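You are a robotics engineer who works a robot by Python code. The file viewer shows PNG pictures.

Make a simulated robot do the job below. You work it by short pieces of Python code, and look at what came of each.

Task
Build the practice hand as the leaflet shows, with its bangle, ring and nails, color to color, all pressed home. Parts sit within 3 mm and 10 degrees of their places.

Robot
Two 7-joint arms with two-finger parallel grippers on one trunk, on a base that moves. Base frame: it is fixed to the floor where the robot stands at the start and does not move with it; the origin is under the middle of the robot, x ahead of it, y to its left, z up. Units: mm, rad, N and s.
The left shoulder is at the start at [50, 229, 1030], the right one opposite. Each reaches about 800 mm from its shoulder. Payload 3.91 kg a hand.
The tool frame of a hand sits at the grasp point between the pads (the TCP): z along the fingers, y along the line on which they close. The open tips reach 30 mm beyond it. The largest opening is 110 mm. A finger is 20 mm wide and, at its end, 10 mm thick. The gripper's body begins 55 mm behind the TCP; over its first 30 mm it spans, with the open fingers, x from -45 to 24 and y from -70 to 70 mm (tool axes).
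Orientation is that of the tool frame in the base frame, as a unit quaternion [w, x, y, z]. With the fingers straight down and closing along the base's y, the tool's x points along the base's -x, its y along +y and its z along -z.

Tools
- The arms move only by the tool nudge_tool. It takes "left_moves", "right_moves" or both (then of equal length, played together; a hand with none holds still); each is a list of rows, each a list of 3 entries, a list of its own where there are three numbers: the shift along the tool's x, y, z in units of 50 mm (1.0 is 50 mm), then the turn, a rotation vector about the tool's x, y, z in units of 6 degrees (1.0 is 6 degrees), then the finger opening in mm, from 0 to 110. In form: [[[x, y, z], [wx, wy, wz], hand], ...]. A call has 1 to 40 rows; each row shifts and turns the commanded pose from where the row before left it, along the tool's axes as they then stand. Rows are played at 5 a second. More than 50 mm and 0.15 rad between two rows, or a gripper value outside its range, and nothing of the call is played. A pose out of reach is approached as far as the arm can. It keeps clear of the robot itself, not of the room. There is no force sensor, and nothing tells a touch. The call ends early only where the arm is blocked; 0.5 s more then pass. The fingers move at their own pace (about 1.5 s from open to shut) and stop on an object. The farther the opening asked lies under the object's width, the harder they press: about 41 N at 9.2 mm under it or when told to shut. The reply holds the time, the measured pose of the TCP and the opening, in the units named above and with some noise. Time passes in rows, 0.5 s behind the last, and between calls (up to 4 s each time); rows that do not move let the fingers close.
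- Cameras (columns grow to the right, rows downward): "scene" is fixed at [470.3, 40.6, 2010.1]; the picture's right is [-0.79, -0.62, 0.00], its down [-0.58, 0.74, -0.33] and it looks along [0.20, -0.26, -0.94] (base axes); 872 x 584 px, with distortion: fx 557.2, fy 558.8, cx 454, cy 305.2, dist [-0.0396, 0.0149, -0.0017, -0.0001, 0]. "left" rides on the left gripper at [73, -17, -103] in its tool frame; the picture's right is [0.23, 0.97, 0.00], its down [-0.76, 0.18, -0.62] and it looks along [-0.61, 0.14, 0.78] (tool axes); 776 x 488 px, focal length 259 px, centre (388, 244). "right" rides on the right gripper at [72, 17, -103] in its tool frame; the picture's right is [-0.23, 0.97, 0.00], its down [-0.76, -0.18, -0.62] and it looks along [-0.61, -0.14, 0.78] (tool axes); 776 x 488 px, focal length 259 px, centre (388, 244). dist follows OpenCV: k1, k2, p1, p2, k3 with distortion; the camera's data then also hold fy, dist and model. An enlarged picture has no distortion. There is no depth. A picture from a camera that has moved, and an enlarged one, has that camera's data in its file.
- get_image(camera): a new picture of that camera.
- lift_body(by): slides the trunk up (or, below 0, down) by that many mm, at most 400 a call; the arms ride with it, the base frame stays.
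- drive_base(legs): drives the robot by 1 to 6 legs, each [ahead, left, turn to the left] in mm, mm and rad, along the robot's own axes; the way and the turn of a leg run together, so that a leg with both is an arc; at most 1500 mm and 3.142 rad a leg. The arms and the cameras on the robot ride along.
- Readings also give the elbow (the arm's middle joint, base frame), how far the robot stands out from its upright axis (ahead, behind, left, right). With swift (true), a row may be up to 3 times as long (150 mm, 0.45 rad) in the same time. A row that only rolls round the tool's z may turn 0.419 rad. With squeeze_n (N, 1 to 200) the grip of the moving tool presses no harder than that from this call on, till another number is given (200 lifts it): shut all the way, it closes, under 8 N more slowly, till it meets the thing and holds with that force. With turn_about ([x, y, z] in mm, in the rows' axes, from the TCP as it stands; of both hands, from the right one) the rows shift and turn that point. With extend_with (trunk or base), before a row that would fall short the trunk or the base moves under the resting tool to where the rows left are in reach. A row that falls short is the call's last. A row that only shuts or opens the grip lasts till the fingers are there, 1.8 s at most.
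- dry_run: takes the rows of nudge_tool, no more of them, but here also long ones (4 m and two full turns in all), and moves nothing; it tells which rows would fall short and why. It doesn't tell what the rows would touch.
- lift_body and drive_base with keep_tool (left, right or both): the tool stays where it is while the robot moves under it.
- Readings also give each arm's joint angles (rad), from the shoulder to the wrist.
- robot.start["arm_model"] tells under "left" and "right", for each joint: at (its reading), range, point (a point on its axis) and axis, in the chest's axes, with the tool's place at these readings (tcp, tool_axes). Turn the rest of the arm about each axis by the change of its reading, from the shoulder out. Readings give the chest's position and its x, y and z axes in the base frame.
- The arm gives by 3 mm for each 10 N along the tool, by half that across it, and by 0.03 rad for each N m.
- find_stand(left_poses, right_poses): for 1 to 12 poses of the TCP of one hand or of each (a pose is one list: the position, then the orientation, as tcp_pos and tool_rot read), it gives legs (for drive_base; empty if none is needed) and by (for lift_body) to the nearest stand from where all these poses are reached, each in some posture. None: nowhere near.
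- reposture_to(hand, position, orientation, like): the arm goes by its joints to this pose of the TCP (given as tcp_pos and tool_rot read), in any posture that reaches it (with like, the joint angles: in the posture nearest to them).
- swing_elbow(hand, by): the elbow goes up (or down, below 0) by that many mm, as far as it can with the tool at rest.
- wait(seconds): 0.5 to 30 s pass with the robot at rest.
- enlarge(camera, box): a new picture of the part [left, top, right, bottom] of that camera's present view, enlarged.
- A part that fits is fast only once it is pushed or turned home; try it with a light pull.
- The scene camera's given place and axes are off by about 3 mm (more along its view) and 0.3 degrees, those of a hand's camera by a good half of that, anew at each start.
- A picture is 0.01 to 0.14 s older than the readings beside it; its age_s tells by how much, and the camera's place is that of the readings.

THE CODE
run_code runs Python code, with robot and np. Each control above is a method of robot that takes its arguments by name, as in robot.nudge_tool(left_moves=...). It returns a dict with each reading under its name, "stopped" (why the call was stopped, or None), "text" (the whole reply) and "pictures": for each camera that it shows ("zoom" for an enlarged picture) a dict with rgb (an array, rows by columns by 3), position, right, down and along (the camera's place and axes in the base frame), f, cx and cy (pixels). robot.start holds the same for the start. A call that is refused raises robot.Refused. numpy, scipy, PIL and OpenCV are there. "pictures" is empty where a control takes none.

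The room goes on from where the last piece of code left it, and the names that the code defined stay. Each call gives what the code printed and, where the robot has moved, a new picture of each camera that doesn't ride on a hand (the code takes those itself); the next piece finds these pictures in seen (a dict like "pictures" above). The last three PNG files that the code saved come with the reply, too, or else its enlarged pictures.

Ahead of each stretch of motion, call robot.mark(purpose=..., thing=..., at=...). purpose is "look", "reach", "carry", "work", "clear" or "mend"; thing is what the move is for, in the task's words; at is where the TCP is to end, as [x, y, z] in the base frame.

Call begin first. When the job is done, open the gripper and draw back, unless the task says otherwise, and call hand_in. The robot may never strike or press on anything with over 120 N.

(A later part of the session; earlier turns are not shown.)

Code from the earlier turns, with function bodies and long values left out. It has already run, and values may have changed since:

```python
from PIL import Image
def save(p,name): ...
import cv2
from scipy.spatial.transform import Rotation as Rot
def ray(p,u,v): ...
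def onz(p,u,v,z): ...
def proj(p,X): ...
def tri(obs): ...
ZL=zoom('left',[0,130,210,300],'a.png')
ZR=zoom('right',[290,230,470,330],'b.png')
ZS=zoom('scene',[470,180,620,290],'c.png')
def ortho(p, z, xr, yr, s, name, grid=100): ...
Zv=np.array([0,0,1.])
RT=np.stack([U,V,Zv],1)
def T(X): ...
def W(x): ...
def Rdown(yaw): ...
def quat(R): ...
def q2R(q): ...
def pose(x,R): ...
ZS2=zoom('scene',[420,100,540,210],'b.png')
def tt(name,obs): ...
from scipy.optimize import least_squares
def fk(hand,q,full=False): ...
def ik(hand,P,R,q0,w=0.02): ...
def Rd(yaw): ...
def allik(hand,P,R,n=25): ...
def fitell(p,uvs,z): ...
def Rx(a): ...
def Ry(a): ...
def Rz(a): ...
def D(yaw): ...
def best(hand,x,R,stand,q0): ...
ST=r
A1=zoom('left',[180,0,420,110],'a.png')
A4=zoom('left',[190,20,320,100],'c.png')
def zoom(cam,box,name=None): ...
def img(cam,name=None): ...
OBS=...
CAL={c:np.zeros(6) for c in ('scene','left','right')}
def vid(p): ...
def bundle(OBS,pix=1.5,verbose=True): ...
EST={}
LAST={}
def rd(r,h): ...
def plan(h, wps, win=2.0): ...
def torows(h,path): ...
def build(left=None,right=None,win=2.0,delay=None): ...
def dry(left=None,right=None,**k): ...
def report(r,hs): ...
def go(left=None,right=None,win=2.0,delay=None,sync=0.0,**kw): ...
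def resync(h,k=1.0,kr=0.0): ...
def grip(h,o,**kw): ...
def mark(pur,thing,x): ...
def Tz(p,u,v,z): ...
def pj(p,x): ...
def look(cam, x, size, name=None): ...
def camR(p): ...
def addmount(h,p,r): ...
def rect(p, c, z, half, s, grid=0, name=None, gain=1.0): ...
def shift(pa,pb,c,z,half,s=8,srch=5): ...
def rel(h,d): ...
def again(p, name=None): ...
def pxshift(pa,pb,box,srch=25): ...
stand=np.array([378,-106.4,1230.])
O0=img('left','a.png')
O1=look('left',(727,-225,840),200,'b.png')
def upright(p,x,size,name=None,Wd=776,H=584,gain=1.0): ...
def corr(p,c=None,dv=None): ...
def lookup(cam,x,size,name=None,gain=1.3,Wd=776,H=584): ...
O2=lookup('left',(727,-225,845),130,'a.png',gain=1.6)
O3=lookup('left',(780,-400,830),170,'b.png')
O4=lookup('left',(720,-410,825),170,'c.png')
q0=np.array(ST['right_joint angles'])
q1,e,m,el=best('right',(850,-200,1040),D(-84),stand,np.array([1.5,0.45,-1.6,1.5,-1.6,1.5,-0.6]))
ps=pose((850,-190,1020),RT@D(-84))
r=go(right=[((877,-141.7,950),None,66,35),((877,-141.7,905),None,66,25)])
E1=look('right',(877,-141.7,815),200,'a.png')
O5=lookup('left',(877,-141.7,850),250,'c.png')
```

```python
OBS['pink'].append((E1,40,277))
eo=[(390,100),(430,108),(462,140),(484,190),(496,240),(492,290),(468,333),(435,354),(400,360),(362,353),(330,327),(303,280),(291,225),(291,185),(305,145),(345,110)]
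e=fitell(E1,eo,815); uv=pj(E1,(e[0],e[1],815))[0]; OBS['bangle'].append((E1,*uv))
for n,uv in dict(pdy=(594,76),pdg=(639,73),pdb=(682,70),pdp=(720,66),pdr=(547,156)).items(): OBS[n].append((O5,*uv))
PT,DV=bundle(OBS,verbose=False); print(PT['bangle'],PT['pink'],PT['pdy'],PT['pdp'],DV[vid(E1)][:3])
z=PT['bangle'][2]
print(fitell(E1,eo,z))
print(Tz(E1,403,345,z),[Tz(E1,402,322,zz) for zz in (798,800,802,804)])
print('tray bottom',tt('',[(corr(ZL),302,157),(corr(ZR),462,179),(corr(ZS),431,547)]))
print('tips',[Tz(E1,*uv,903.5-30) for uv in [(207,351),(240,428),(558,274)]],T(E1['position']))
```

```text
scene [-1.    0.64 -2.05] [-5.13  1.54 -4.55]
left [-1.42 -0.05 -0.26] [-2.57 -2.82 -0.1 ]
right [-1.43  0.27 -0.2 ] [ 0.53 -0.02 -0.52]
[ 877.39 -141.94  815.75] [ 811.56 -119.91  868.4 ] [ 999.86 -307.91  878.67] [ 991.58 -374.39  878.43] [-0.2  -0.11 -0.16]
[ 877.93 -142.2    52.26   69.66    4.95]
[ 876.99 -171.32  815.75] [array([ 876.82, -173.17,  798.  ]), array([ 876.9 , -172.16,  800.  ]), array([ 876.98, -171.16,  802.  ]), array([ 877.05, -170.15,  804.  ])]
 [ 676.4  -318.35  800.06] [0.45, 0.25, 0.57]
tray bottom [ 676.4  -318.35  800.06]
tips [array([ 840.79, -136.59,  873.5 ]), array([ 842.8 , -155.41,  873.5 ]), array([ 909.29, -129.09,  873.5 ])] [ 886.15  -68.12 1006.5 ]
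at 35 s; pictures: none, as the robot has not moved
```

```python
resync('right',0.7,0.5)
r=go(right=[((878.3,-141.8,860),D(-85),63,25),((878.3,-141.8,834.5),None,63,14)])
r=grip('right',42)
E2=look('right',(878,-142,812),130,'a.png')
print(T(E2['position']))
```

```text
right t=36.2 tcp [ 878.58 -141.19  835.9 ] off [0.28 0.61 1.4 ] rot(mrad) [1. 2. 4.] open 63.4 q [ 1.38  0.14 -1.98  1.16 -1.58  1.1  -0.61] chest z 1229.4
right t=37.0 tcp [ 878.56 -141.09  836.  ] off [0.26 0.71 1.5 ] rot(mrad) [1. 2. 4.] open 51.6 q [ 1.38  0.14 -1.98  1.16 -1.58  1.1  -0.61] chest z 1229.4
[887.6  -67.28 939.4 ]
at 37 s; pictures: scene, a.png
```

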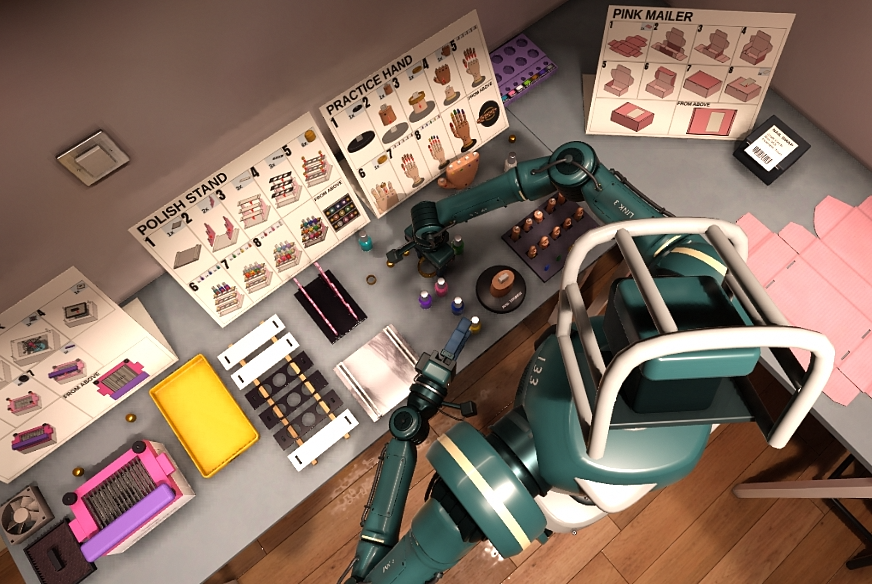

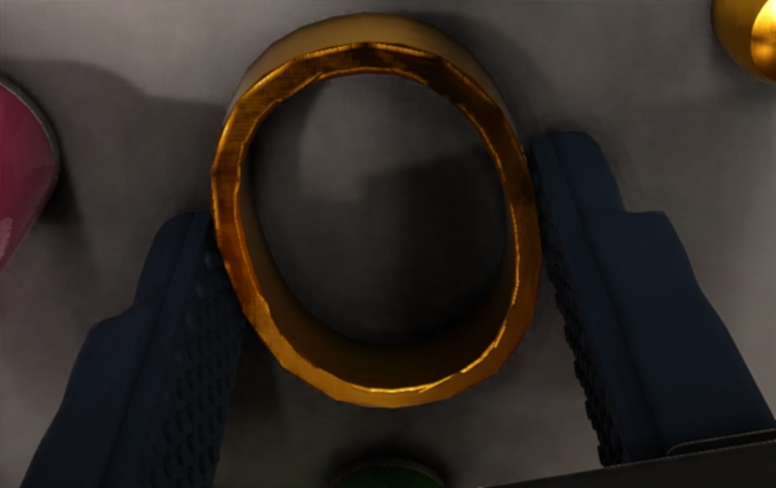

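```python
resync('right',0.8,0.5)
mark('carry','bangle over the wrist',(727,-225.5,852))
r=go(right=[(rel('right',(0,0,85)),None,None,35),((770,-205,945),D(-90),None,42),((727,-225.5,940),None,None,25),((727,-225.5,928),None,None,12)])
E3=look('right',(727,-225.5,890),150,'a.png'); O6=lookup('left',(727,-225.5,885),130,'b.png',gain=1.6)
print(T(E3['position']))
```

```text
right t=39.7 tcp [ 726.46 -227.97  928.  ] off [-0.54 -2.47  0.  ] rot(mrad) [-4.  1. -0.] open 51.5 q [ 1.66  0.6  -2.07  2.1  -1.74  1.15 -0.06] chest z 1228.7
[ 743.64 -154.82 1029.1 ]
at 40 s; pictures: scene, a.png, b.png
```

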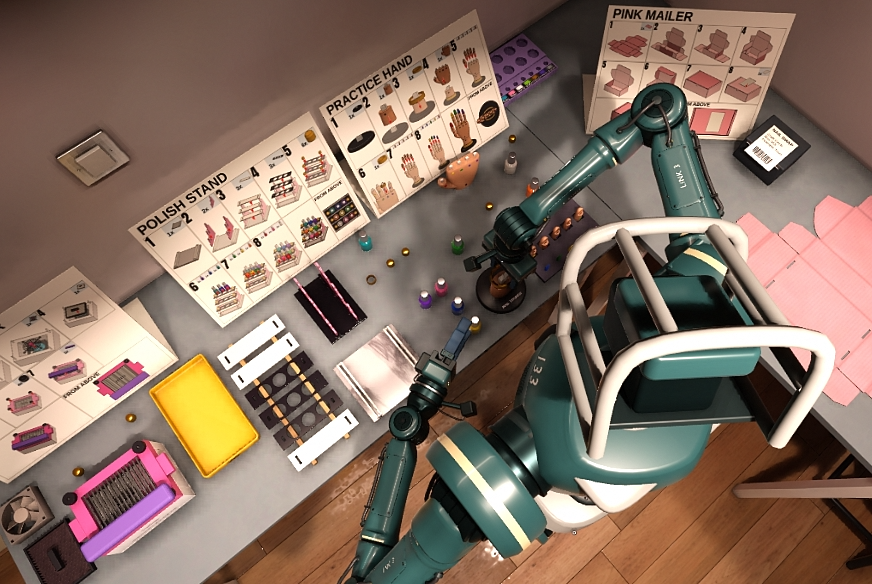

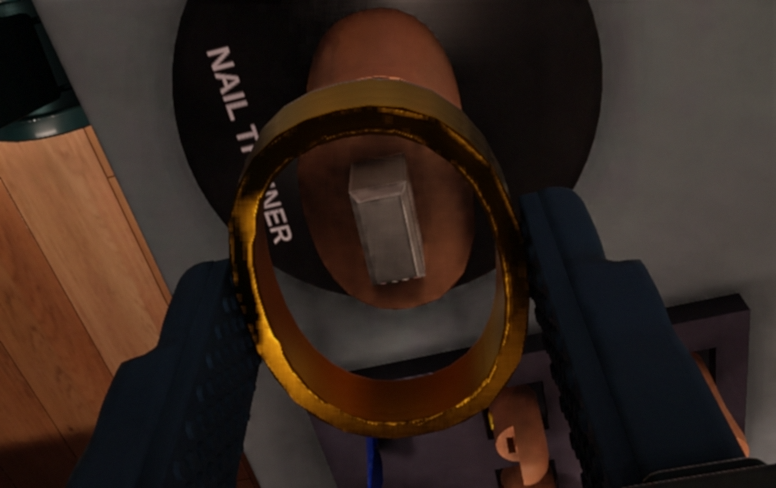

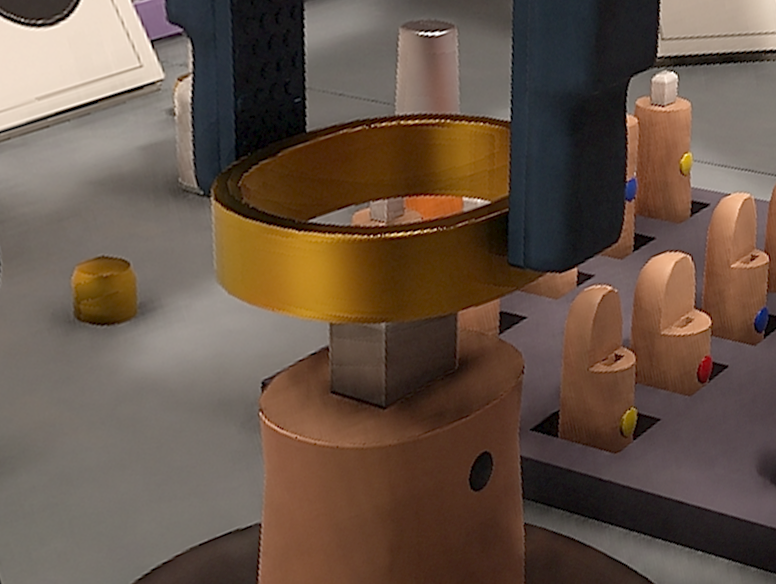

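```python
zt=T(E3['position'])[2]-103
pegw=np.mean([Tz(E3,*uv,886.5) for uv in [(360,201),(398,196),(417,277),(377,282)]],0); print('peg',pegw)
print(np.array([Tz(E3,*uv,886.5) for uv in [(360,201),(398,196),(417,277),(377,282)]]))
eo=[(375,105),(430,115),(475,150),(510,205),(528,270),(525,340),(495,400),(440,430),(385,437),(330,425),(280,385),(248,320),(231,260),(235,205),(258,160),(310,120)]
b=fitell(E3,eo,zt-20.4); print('bangle',b)
print(tt('peg by both',[(corr(E3),388,239),(corr(O2),399,60)]))
print(pj(O6,(b[0],b[1]+34.8,zt-20.4)),pj(O6,(pegw[0],pegw[1]+27.4,869)))
```

```text
peg [ 726.82 -226.48  886.5 ]
[[ 723.38 -217.16  886.5 ]
 [ 730.68 -217.8   886.5 ]
 [ 730.73 -235.84  886.5 ]
 [ 722.5  -235.14  886.5 ]]
bangle [ 725.66 -227.53   52.63   69.27  178.76]
peg by both [ 726.76 -226.78  885.11] [0.1, 0.1]
[ 726.76 -226.78  885.11]
[[270.89 229.79]] [[294.7  434.42]]
at 40 s; pictures: none, as the robot has not moved
```

```python
EST['right'][0][2]=927.0
r=go(right=[(rel('right',(1.1,0.9,-20)),D(-88.8),None,15),(rel('right',(1.1,0.9,-70)),None,None,15),(rel('right',(1.1,0.9,-80)),None,None,6)],win=1.0)
O7=lookup('left',(727,-225.5,845),130,'a.png',gain=1.6); E4=look('right',(727,-225.5,830),150,'b.png')
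```

```text
right t=41.4 tcp [ 729.61 -225.53  852.1 ] off [ 1.51 -0.93  5.1 ] rot(mrad) [ 0.  0. -3.] open 51.5 q [ 1.49  0.54 -2.13  1.97 -1.91  1.05 -0.06] chest z 1228.6
at 41 s; pictures: scene, a.png, b.png
```

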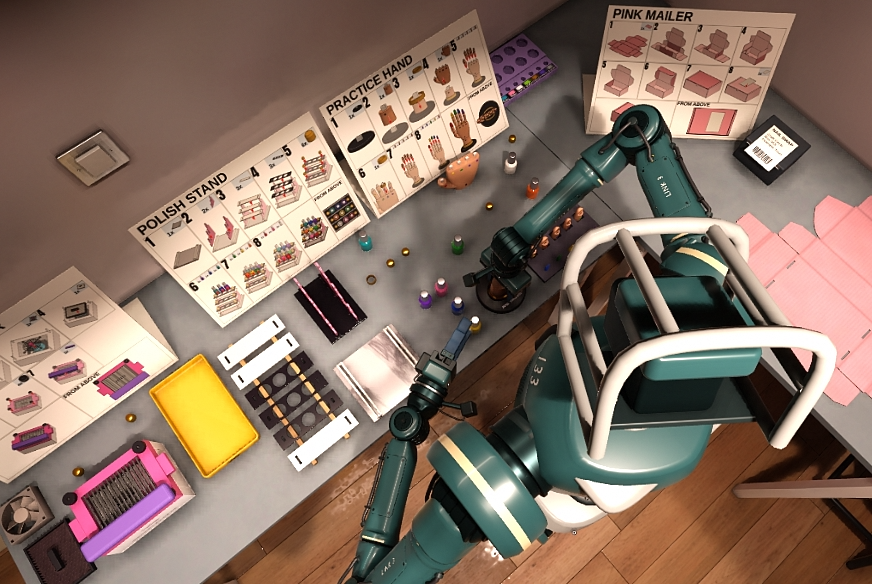

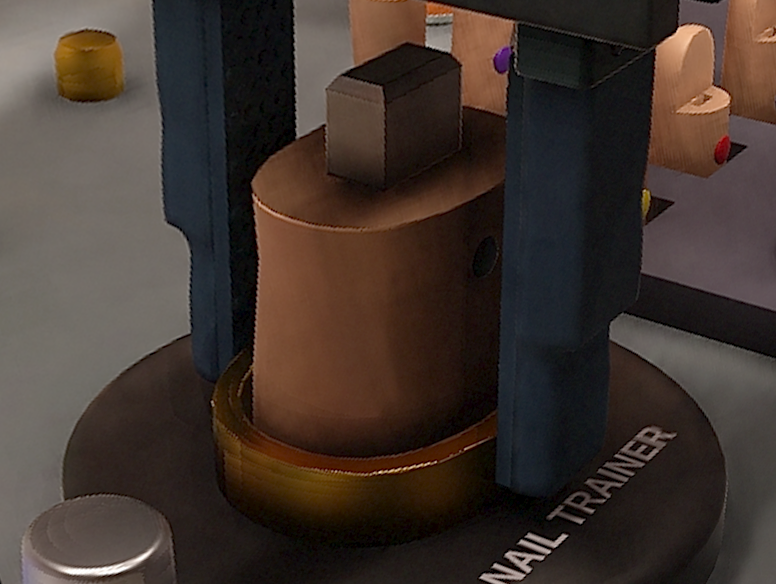

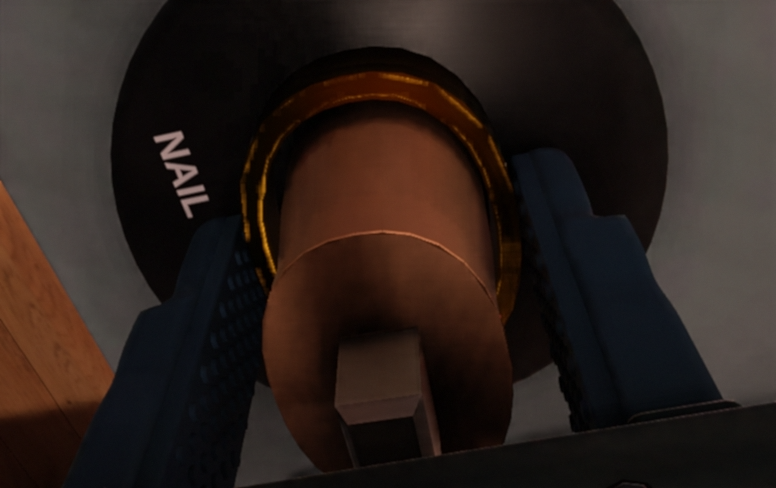

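```python
def circ(c,a,b,z,yaw=0,n=120):
    t=np.linspace(0,2*np.pi,n); P=np.stack([a*np.cos(t),b*np.sin(t),0*t],1)@Rz(yaw).T
    return P+np.array([c[0],c[1],z])
def over(p,curves,name,gain=1.5,k=1):
    im=np.clip(255*(p['rgb']/255.)**(1/gain),0,255).astype(np.uint8)
    if k!=1: im=cv2.resize(im,None,fx=k,fy=k,interpolation=cv2.INTER_CUBIC)
    im=np.ascontiguousarray(im)
    for i,c in enumerate(curves):
        for u,v in (pj(p,c)+0.5)*k-0.5: cv2.circle(im,(int(round(u*8)),int(round(v*8))),6,[(0,255,0),(0,255,255),(255,0,255),(255,255,0),(255,0,0)][i%5],-1,cv2.LINE_AA,3)
    if name: Image.fromarray(im).save(name)
    return im
def fitc(p,uvs,z,a,b,yaw=0):
    P=np.array([Tz(p,u,v,z)[:2] for u,v in uvs])
    def f(c):
        d=(P-c)@Rz(yaw)[:2,:2]; return (np.hypot(d[:,0]/a,d[:,1]/b)-1)*min(a,b)
    s=least_squares(f,P.mean(0)-(0,b/2)); return s.x,np.abs(s.fun).max()
zt=T(E4['position'])[2]-103; print(zt)
w_=fitc(E4,[(383,231),(330,241),(290,263),(440,243),(480,276),(505,330),(511,390),(264,330),(272,390)],zt+16.5,18.8,27.4)
d=T(E4['position'])-T(E3['position'])
print(w_, b[:2]+d[:2])
over(E4,[circ(w_[0],18.8,27.4,zt+16.5),circ(b[:2]+d[:2],26.3,34.7,zt-20.4),circ(w_[0],26.3,34.7,zt-20.4)],'a.png')
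```

```text
851.8
(array([ 726.98, -227.44]), np.float64(0.598299648464344)) [ 724.51 -226.05]
at 41 s; pictures: a.png
```

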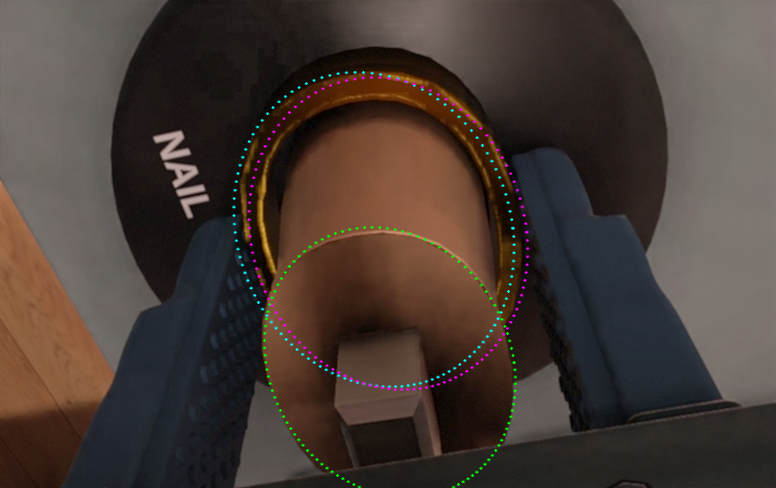

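```python
r=go(right=[(rel('right',(0.8,-1.0,4.5)),None,None,6)],win=1.0)
mark('clear','bangle',(727,-226,935))
r=grip('right',62)
resync('right',0.8,0.5)
wr=[(rel('right',(0,0,85)),None,None,35),((930,-315,965),D(-82),52,45),((1005,-341,945),None,None,30)]
dry(right=wr+[((1005,-341,890),None,None,20)])
print(best('right',(1005,-341,890),D(-82),stand,np.array(r['right_joint angles'])))
print(Tz(ZS2,362,449,815),Tz(ZS2,362,449,812),Tz(ZS2,362,449,818))
```

```text
right t=42.1 tcp [ 730.2  -225.91  852.1 ] off [ 1.3  -0.31  0.6 ] rot(mrad) [ 1.  2. -3.] open 51.5 q [ 1.49  0.54 -2.13  1.97 -1.91  1.05 -0.06] chest z 1230.2
right t=42.7 tcp [ 726.68 -227.1   851.3 ] off [-2.22 -1.5  -0.2 ] rot(mrad) [ 2. -1. -3.] open 61.5 q [ 1.49  0.54 -2.13  1.97 -1.91  1.05 -0.06] chest z 1230.3
15 rows: every row is in reach
(array([ 1.37,  0.29, -1.75,  0.58, -1.48,  1.28, -1.42]), np.float64(0.0), np.float64(0.54), array([ 723.65, -404.99, 1164.74]))
[ 986.16 -338.28  815.  ] [ 987.51 -339.48  812.  ] [ 984.82 -337.07  818.  ]
at 43 s; pictures: scene
```

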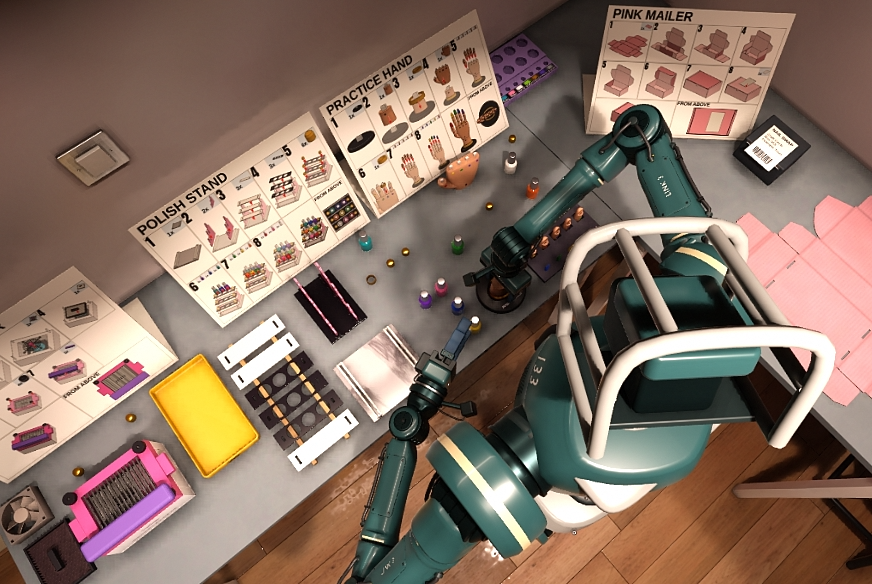

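```python
mark('reach','palm',(1005,-341,891))
r=go(right=wr)
E5=look('right',(1005,-335,885),190,'a.png'); O8=lookup('left',(727,-225.5,845),130,'b.png',gain=1.6); O9=lookup('left',(1005,-335,880),200,'c.png')
print(T(E5['position']))
```

```text
right t=45.7 tcp [1008.12 -340.17  944.5 ] off [ 3.12  0.83 -0.5 ] rot(mrad) [-6.  2. -5.] open 51.6 q [ 1.51  0.32 -1.89  0.67 -1.34  1.32 -1.38] chest z 1229.9
[1015.5  -267.65 1047.7 ]
at 46 s; pictures: scene, a.png, b.png, c.png
```

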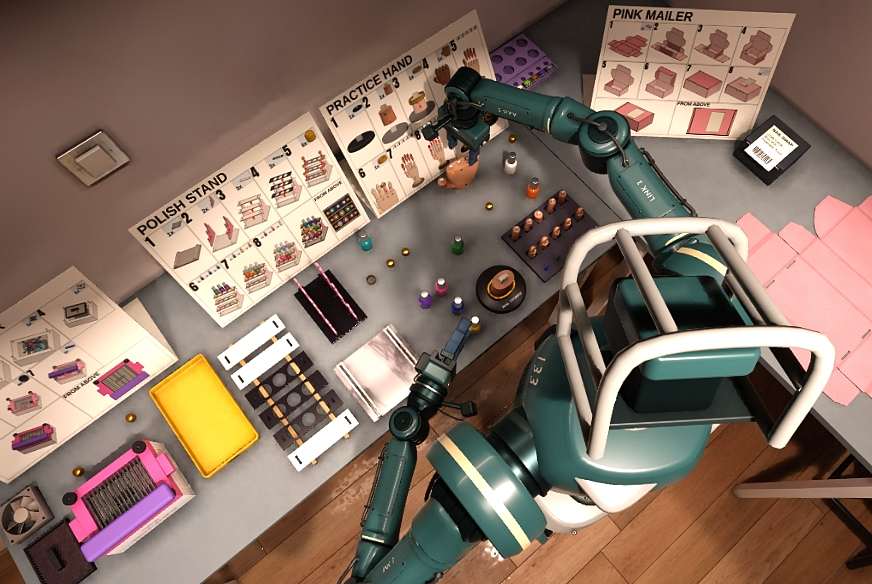

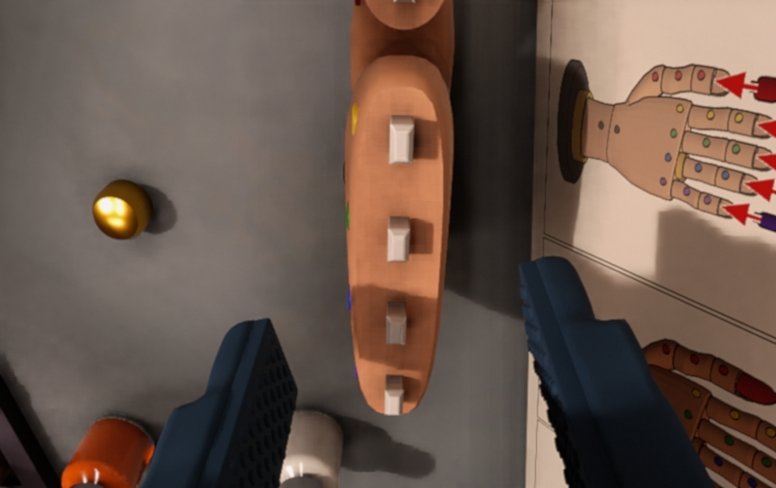

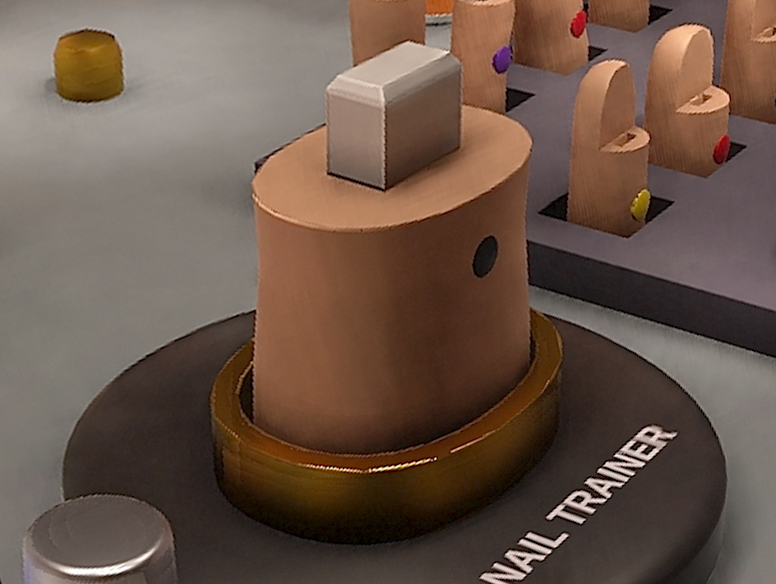

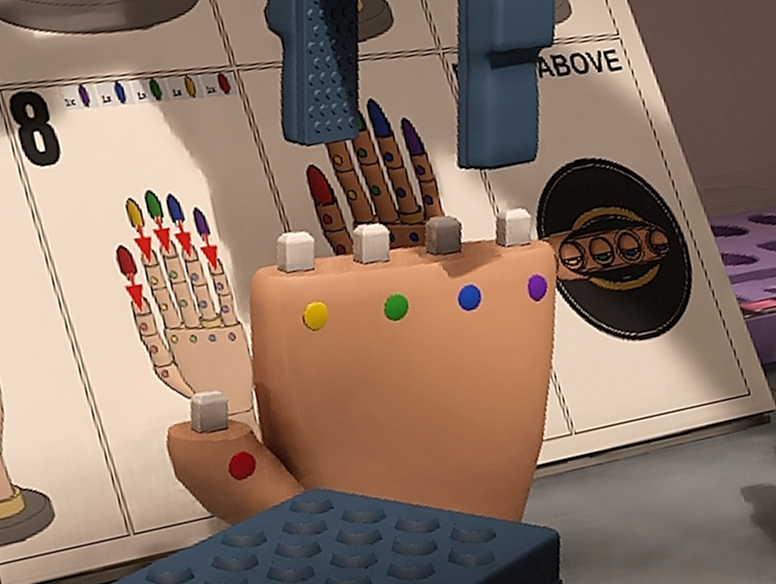

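```python
OBS['ppy']=[(ZS2,280,353),(E5,400,146),(O9,295,234)]
OBS['ppg']+=[(E5,397,246),(O9,371,226)];OBS['ppb']+=[(E5,395,331),(O9,443,218)];OBS['ppp']+=[(E5,393,403),(O9,514,211)];OBS['ppr']+=[(O9,209,394)]
PT,DV=bundle(OBS,verbose=False)
for n in ('ppr','ppy','ppg','ppb','ppp'): print(n,PT[n])
print(DV[vid(E5)])
P4=np.array([Tz(E5,*uv,PT['ppg'][2]) for uv in [(400,146),(397,246),(395,331),(393,403)]]); print(P4,P4.mean(0),np.degrees(np.arctan2(-(P4[0,0]-P4[3,0]),P4[0,1]-P4[3,1])))
print([Tz(E5,*uv,914.5) for uv in [(269,319),(297,398),(519,265)]])
```

```text
scene [-0.66  1.15 -2.73] [-4.67  1.16 -4.41]
left [-1.45  0.08 -0.54] [-2.95 -2.28  0.06]
right [-1.85  0.18 -0.7 ] [ 0.18  0.48 -0.28]
ppr [1012.68 -283.78  858.55]
ppy [1009.78 -308.62  896.58]
ppg [1007.08 -330.43  896.49]
ppb [1004.47 -352.32  896.56]
ppp [1001.67 -374.33  896.41]
[-0.18  0.3   0.03  0.    0.   -0.  ]
[[1010.03 -309.01  896.49]
 [1007.33 -330.68  896.49]
 [1004.74 -352.61  896.49]
 [1002.08 -374.4   896.49]] [1006.04 -341.67  896.49] -6.936756208365159
[array([ 978.9 , -336.99,  914.5 ]), array([ 981.09, -358.13,  914.5 ]), array([1032.66, -329.55,  914.5 ])]
at 46 s; pictures: none, as the robot has not moved
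```

```python
EST['right'][0]=np.array([1007.0,-342.2,944.6]); resync('right',0,0.5)
r=go(right=[((1006,-341.7,925),D(-83.06),46,20),((1006,-341.7,890.5),None,46,16)])
r=grip('right',12)
E6=look('right',(1006,-325,885),150,'a.png'); O10=lookup('left',(1005,-335,880),200,'c.png')
print(T(E6['position']))
```

```text
right t=47.1 tcp [1005.85 -340.57  891.6 ] off [-0.15  1.13  1.1 ] rot(mrad) [-3.  2.  8.] open 45.5 q [ 1.41  0.26 -1.89  0.56 -1.35  1.25 -1.42] chest z 1229.9
right t=47.8 tcp [1006.21 -340.79  891.9 ] off [0.21 0.91 1.4 ] rot(mrad) [ 5. -3.  6.] open 26.2 q [ 1.41  0.27 -1.88  0.57 -1.35  1.24 -1.42] chest z 1229.9
[1011.77 -265.61  994.5 ]
at 48 s; pictures: scene, a.png, c.png
```

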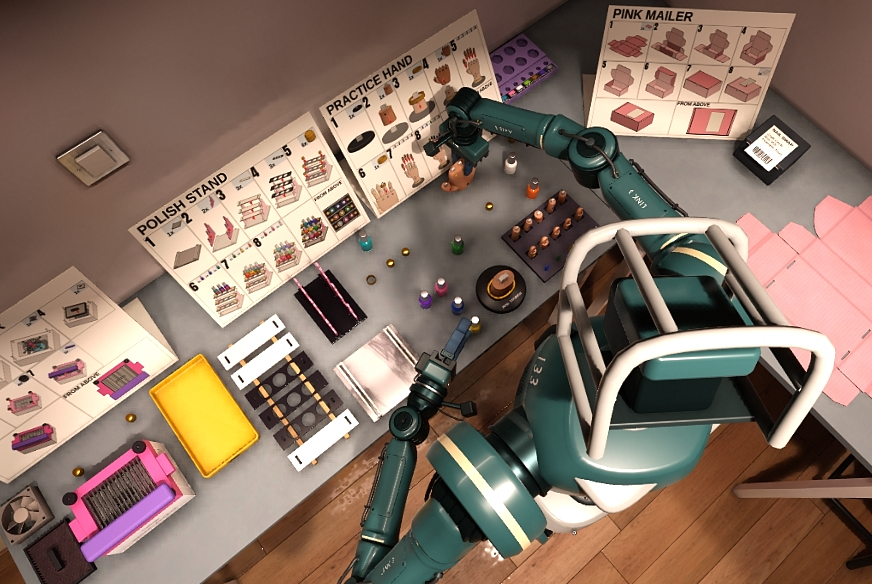

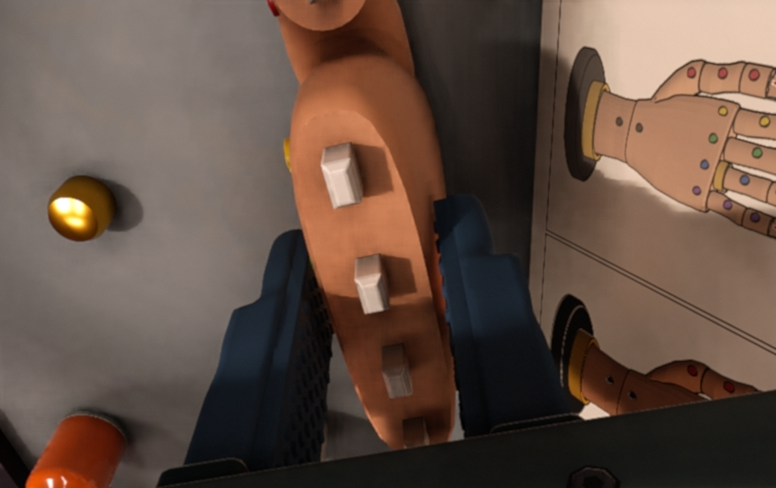

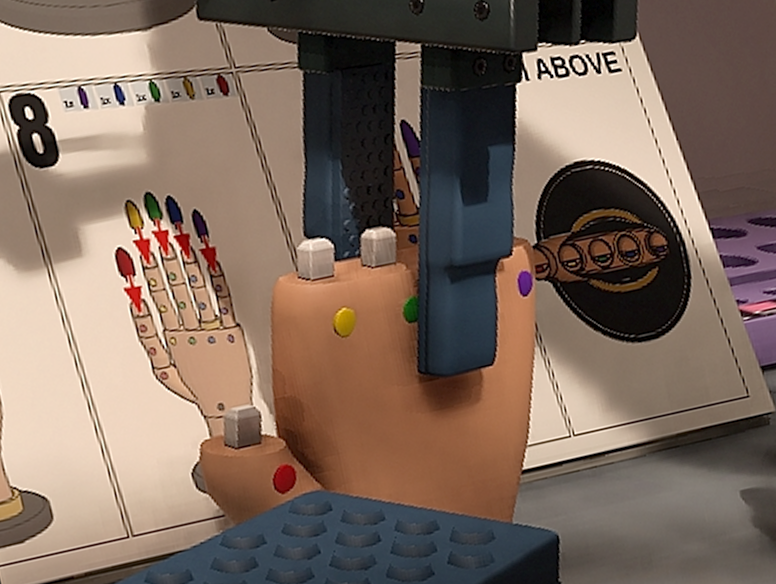

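```python
P3=np.array([Tz(E6,*uv,896.5) for uv in [(342,187),(373,295),(399,383)]]); print(P3,np.degrees(np.arctan2(-(P3[0,0]-P3[2,0]),P3[0,1]-P3[2,1])))
mark('carry','palm onto the wrist',(727,-226.5,959))
r=go(right=[(rel('right',(0,0,30)),None,None,20),((975,-330,990),None,None,35),((765,-240,1005),D(-90),None,42),((727,-226.5,1000),None,None,25),((727,-226.5,986),None,None,12)])
E7=look('right',(727,-205,960),170,'a.png'); O11=lookup('left',(727,-226,905),170,'b.png',gain=1.6); O12=lookup('left',(727,-226,885),90,'c.png',gain=1.6)
print(T(E7['position']))
```

```text
[[ 999.9  -307.54  896.5 ]
 [1002.7  -328.98  896.5 ]
 [1005.71 -350.88  896.5 ]] 7.646461323371839
right t=51.0 tcp [ 725.53 -225.61  985.5 ] off [-1.47  0.89 -0.5 ] rot(mrad) [3. 0. 6.] open 26.2 q [ 1.8   0.62 -2.02  2.16 -1.58  1.21 -0.09] chest z 1229.4
[ 740.65 -152.92 1086.5 ]
at 51 s; pictures: scene, a.png, b.png, c.png
```

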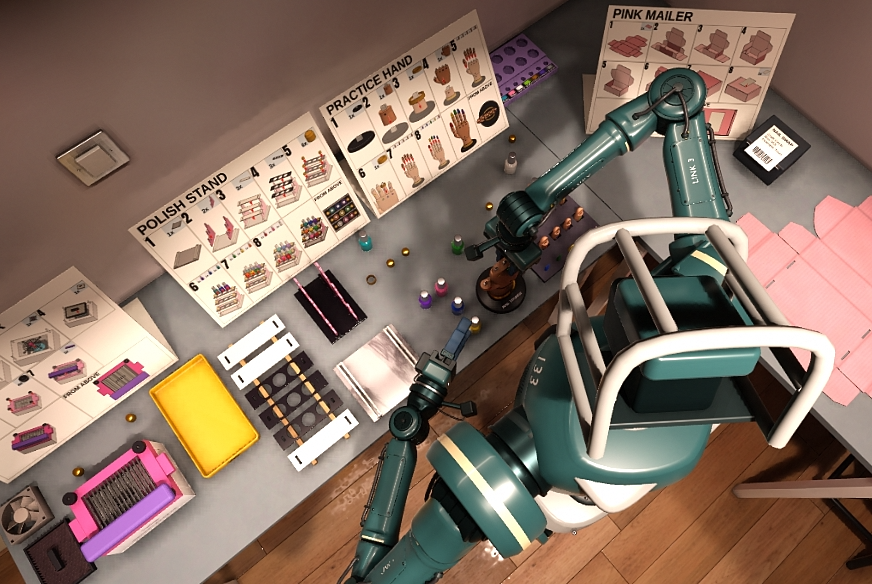

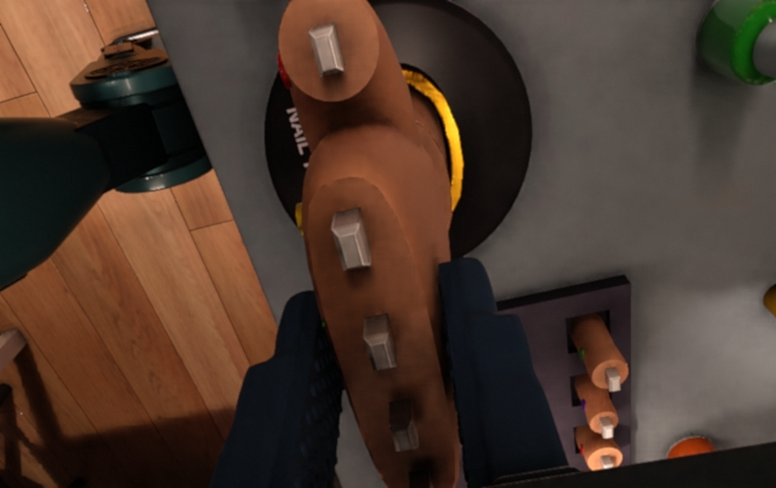

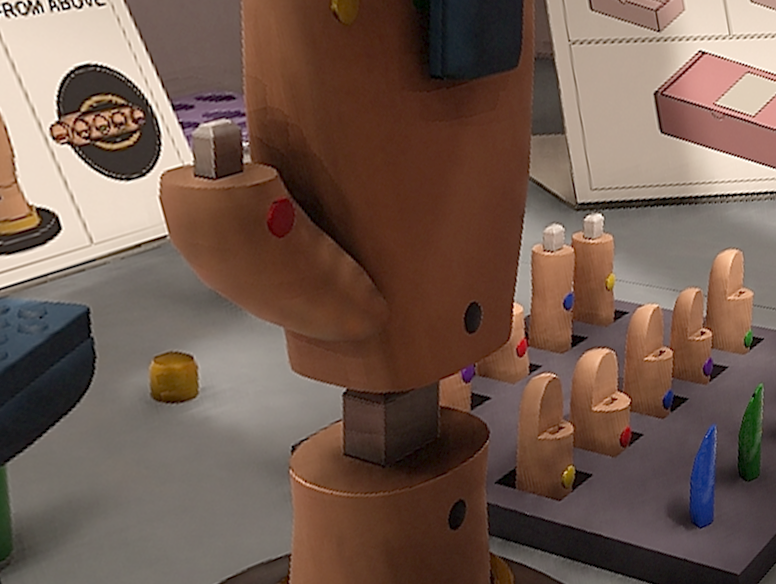

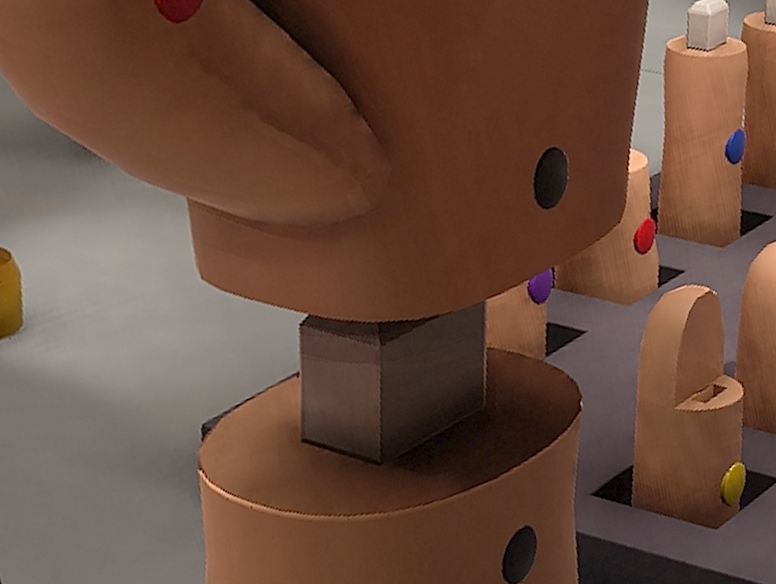

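```python
def silfit(p,uvs,z,a,b,c0,yaw=0):
    P=np.array([Tz(p,u,v,z)[:2] for u,v in uvs])
    def f(c):
        d=(P-c)@Rz(yaw)[:2,:2]; return (np.hypot(d[:,0]/a,d[:,1]/b)-1)*min(a,b)
    s=least_squares(f,np.array(c0,float)); return s.x,round(float(np.abs(s.fun).max()),2)
# pose of E7 from fixed things
def fixpose(p,refs):
    def f(d):
        pc=corr(p,None,np.r_[RT@d[:3],d[3:]*1e-3]); return np.r_[np.concatenate([(proj(pc,W(X))[0]-uv)/1.5 for X,uv in refs]),d[:3]/1.2,d[3:]/3]
    s=least_squares(f,np.zeros(6)); return s.x,s.fun
d,res=fixpose(E7,[(PT['sg'],(614,384)),(PT['sp'],(606,432)),(PT['sr'],(609,463)),(PT['trayFL'],(630,282))]); print(d,res)
print('text',shift(E3,E7,(688,-204),815.5,(5,7)))
zt=T(E7['position'])[2]-103
for dz in (4,5,6):
    P_=np.array([Tz(E7,327,53,zt+dz-38)]+[Tz(E7,*uv,zt+dz) for uv in [(353,250),(381,354),(404,439)]]); print(P_.T)
print('obs wrist top',silfit(O12,[(199,465),(215,487),(260,506),(340,517),(420,508),(500,482),(560,445),(582,402),(560,368),(500,350),(250,400),(212,435)],869,18.8,27.4,(727,-226)))
for z in (892,894,896): print(z,fitell(O12,[(200,276),(230,293),(290,312),(370,321),(440,316),(500,296),(560,265),(610,238),(627,222)],z))
for z in (867,869,871): print(z,fitell(O12,[(199,465),(215,487),(260,506),(340,517),(420,508),(500,482),(560,445),(582,402),(560,368),(500,350),(250,400),(212,435)],z))
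over(E7,[circ((726.8,-226.6),58.5,58.5,812),circ((726.8,-226.6),26.3,34.7,830)],'a.png')
```

```text
[ 0.55 -0.64  1.33 -3.99 -0.72 -0.48] [ 0.08 -0.92  0.9  -1.26 -1.11  2.99  0.42  0.14  0.46 -0.53  1.11 -1.33
 -0.24 -0.16]
text (array([0.  , 0.62]), 0.82)
[[ 723.04  723.42  723.26  723.12]
 [-167.99 -193.29 -215.3  -237.9 ]
 [ 949.5   987.5   987.5   987.5 ]]
[[ 723.16  723.58  723.42  723.28]
 [-167.88 -192.88 -214.67 -237.05]
 [ 950.5   988.5   988.5   988.5 ]]
[[ 723.28  723.73  723.58  723.44]
 [-167.76 -192.47 -214.03 -236.19]
 [ 951.5   989.5   989.5   989.5 ]]
obs wrist top (array([ 724.99, -224.91]), 0.56)
892 [593.72 -21.3  105.63 434.51   0.  ]
894 [593.03 -20.54 103.69 426.5    0.  ]
896 [592.36 -19.81 101.74 418.43   0.  ]
867 [ 727.46 -228.55   38.53   55.07  177.61]
869 [ 724.89 -224.83   37.95   54.24  177.61]
871 [ 722.33 -221.11   37.38   53.42  177.61]
at 51 s; pictures: a.png
```

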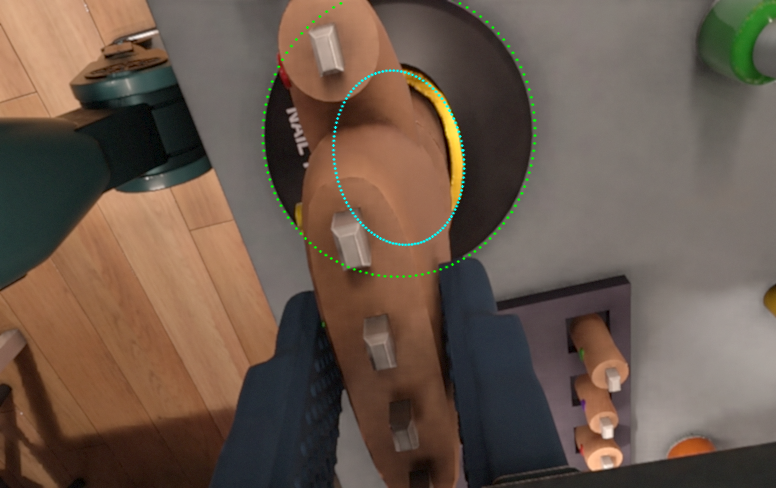

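```python
EST['right'][0][2]=984.7
r=go(right=[(rel('right',(3.3,0,-3)),None,None,5),(rel('right',(3.3,0,-15)),None,None,6)],win=1.0)
O13=lookup('left',(727,-226,885),90,'a.png',gain=1.6)
```

```text
right t=52.3 tcp [ 729.4  -226.91  971.7 ] off [-0.9  -0.41  2.  ] rot(mrad) [ 2. -1.  6.] open 26.2 q [ 1.78  0.62 -2.03  2.14 -1.61  1.19 -0.09] chest z 1229.4
at 52 s; pictures: scene, a.png
```

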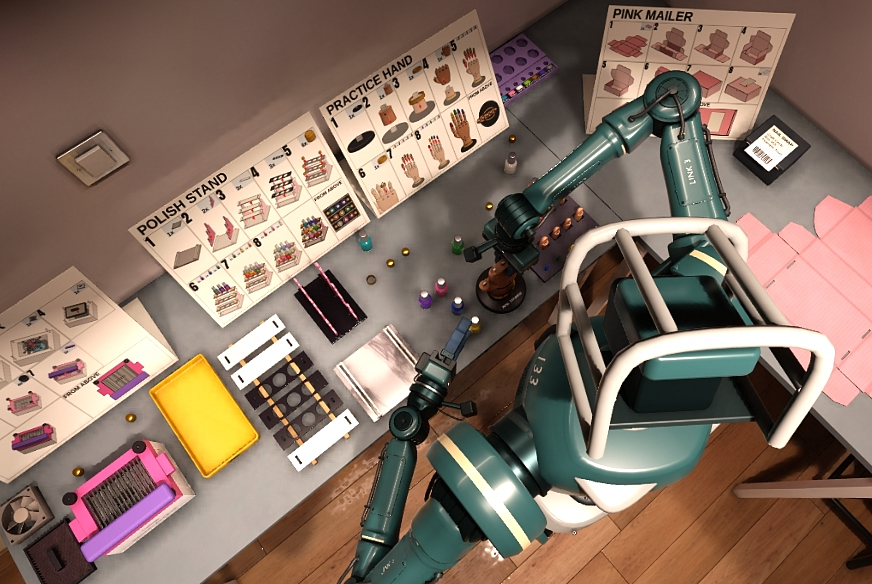

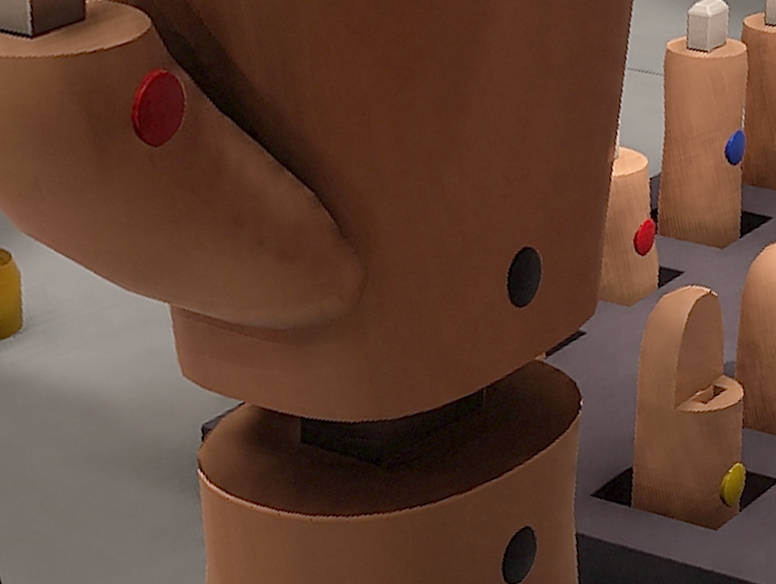

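```python
mark('work','palm pressed home',(727,-226,959))
r=go(right=[(rel('right',(0,0,-19)),None,None,6)],win=1.0)
O14=lookup('left',(727,-226,865),110,'a.png',gain=1.6); E8=look('right',(727,-205,930),170,'b.png')
```

```text
right t=53.5 tcp [ 728.66 -226.35  960.3 ] off [-1.64  0.15  9.6 ] rot(mrad) [ 2. -7.  6.] open 26.2 q [ 1.75  0.61 -2.05  2.13 -1.65  1.18 -0.08] chest z 1229.1
at 54 s; pictures: scene, a.png, b.png
```

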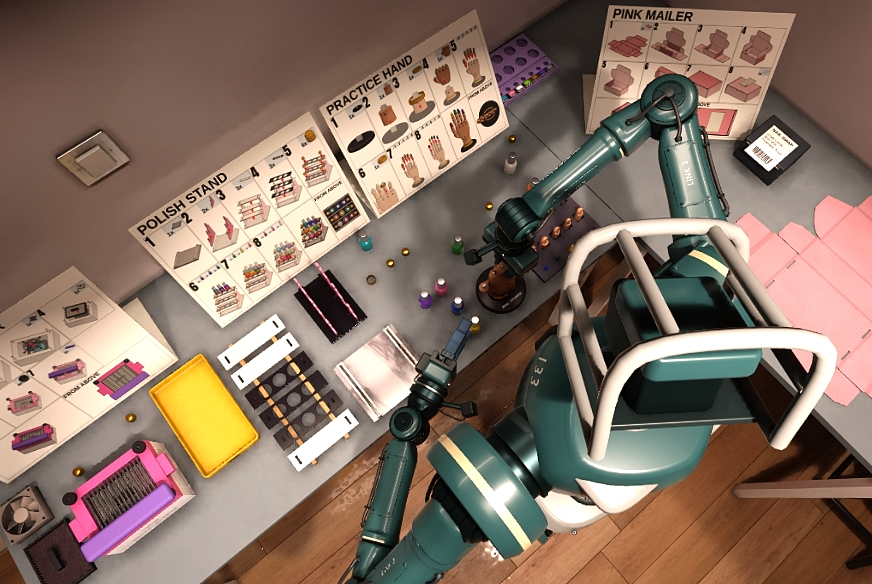

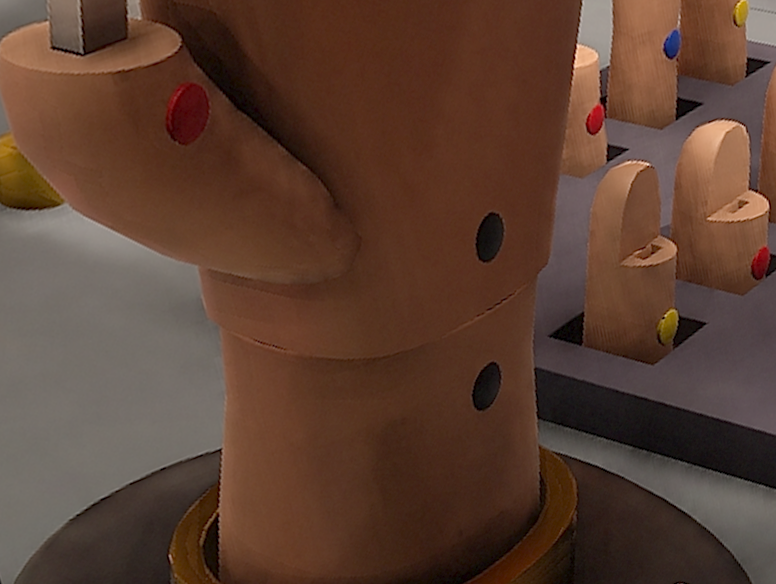

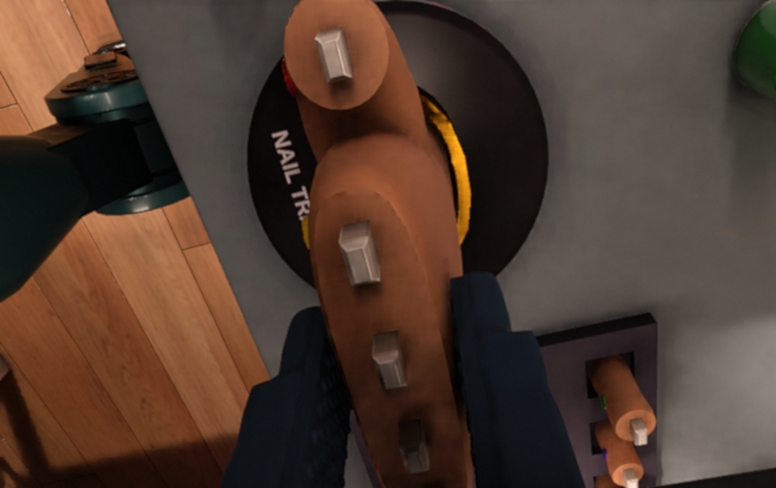

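```python
def reup(p,x,size,name=None,gain=1.6): return lookup(p['cam'],x,size,name,gain)
mark('work','light pull on the palm',(727,-226,963))
r=go(right=[(rel('right',(0,0,13.5)),None,None,6)],win=1.0)
O15=lookup('left',(727,-226,865),110,'a.png',gain=1.6)
def px(pa,pb,c,h=25): return pxshift(pa,pb,(c[0]-h,c[1]-h,c[0]+h,c[1]+h))
print('palm dot',px(O14,O15,(490,237),32),'wrist dot',px(O14,O15,(486,386),32),'bg',px(O14,O15,(667,327),25))
```

```text
right t=54.7 tcp [ 729.34 -226.61  962.  ] off [-0.96 -0.11 -2.2 ] rot(mrad) [4. 2. 6.] open 26.2 q [ 1.75  0.62 -2.04  2.13 -1.64  1.18 -0.09] chest z 1227.9
palm dot (array([  4.93, -25.  ]), 0.9) wrist dot (array([  5.54, -25.  ]), 0.91) bg (array([  0.8 , -13.06]), 0.92)
at 55 s; pictures: scene, a.png
```

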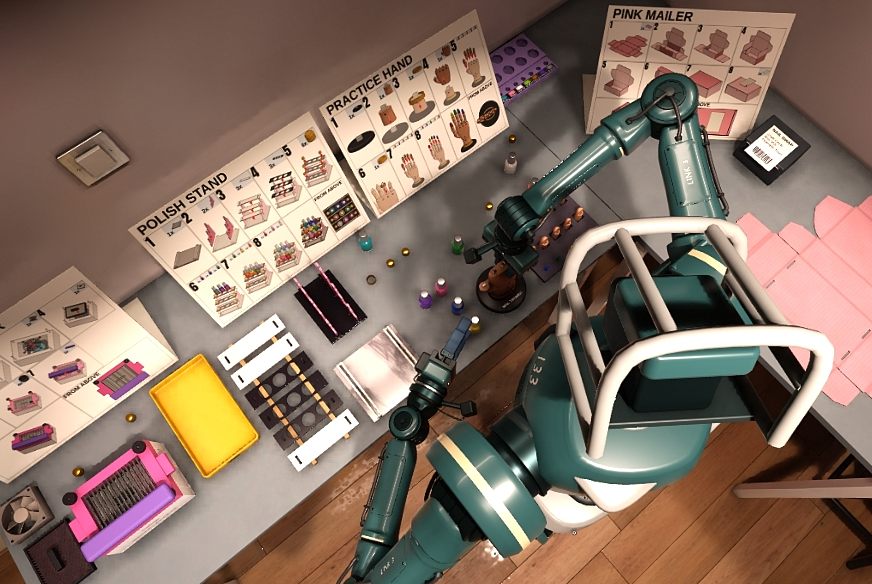

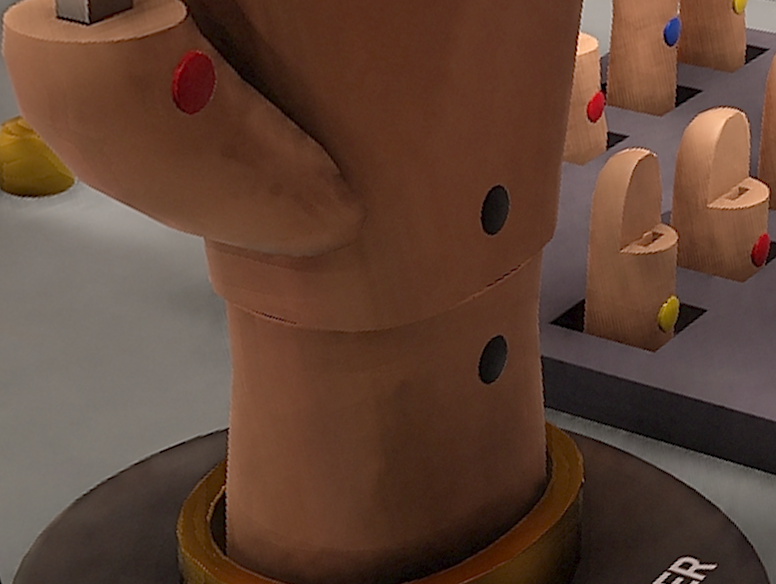

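```python
r=go(right=[(rel('right',(0,0,-5)),None,None,6)],win=1.0)
mark('clear','palm',(729,-226,1010))
r=grip('right',40)
ZH=zoom('scene',[385,305,495,445],None)
pl,Rl=EST['left']
im=rect(ZH,(610,20),990,(130,150),3,0)
def toolpts(h,pts): return EST[h][0]+np.array(pts,float)@EST[h][1].T
for zz in range(40,-200,-20):
    for xx in range(-60,120,20):
        X=toolpts('left',[(xx,-10,zz)])[0]; cv2.circle(im,(int((170-X[1])*3),int((740-X[0])*3)),2 if xx and zz else 3,(0,255,255) if xx and zz else (255,0,0),-1)
Image.fromarray(im).save('a.png')
ps=[O0,O1,O5,O6,O7,O8,O11,O13,O14,O15]
print(np.array([T(p['position']) for p in ps]))
```

```text
right t=55.3 tcp [ 728.11 -227.09  961.1 ] off [-2.19 -0.59  1.9 ] rot(mrad) [ 5. -4.  3.] open 26.2 q [ 1.75  0.61 -2.04  2.13 -1.65  1.18 -0.08] chest z 1228.1
right t=56.3 tcp [ 729.3  -226.01  962.1 ] off [-1.    0.49  2.9 ] rot(mrad) [ 5. -4.  3.] open 40.4 q [ 1.75  0.61 -2.04  2.13 -1.64  1.18 -0.09] chest z 1229.4
[[555.84  20.49 999.3 ]
 [555.84  20.49 999.3 ]
 [555.84  20.49 999.3 ]
 [555.94  20.51 999.3 ]
 [555.45  20.41 999.5 ]
 [555.84  20.49 999.4 ]
 [555.86  20.39 999.5 ]
 [555.86  20.39 999.3 ]
 [556.29  21.72 998.8 ]
 [557.6   19.96 999.7 ]]
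at 56 s; pictures: scene, a.png
```

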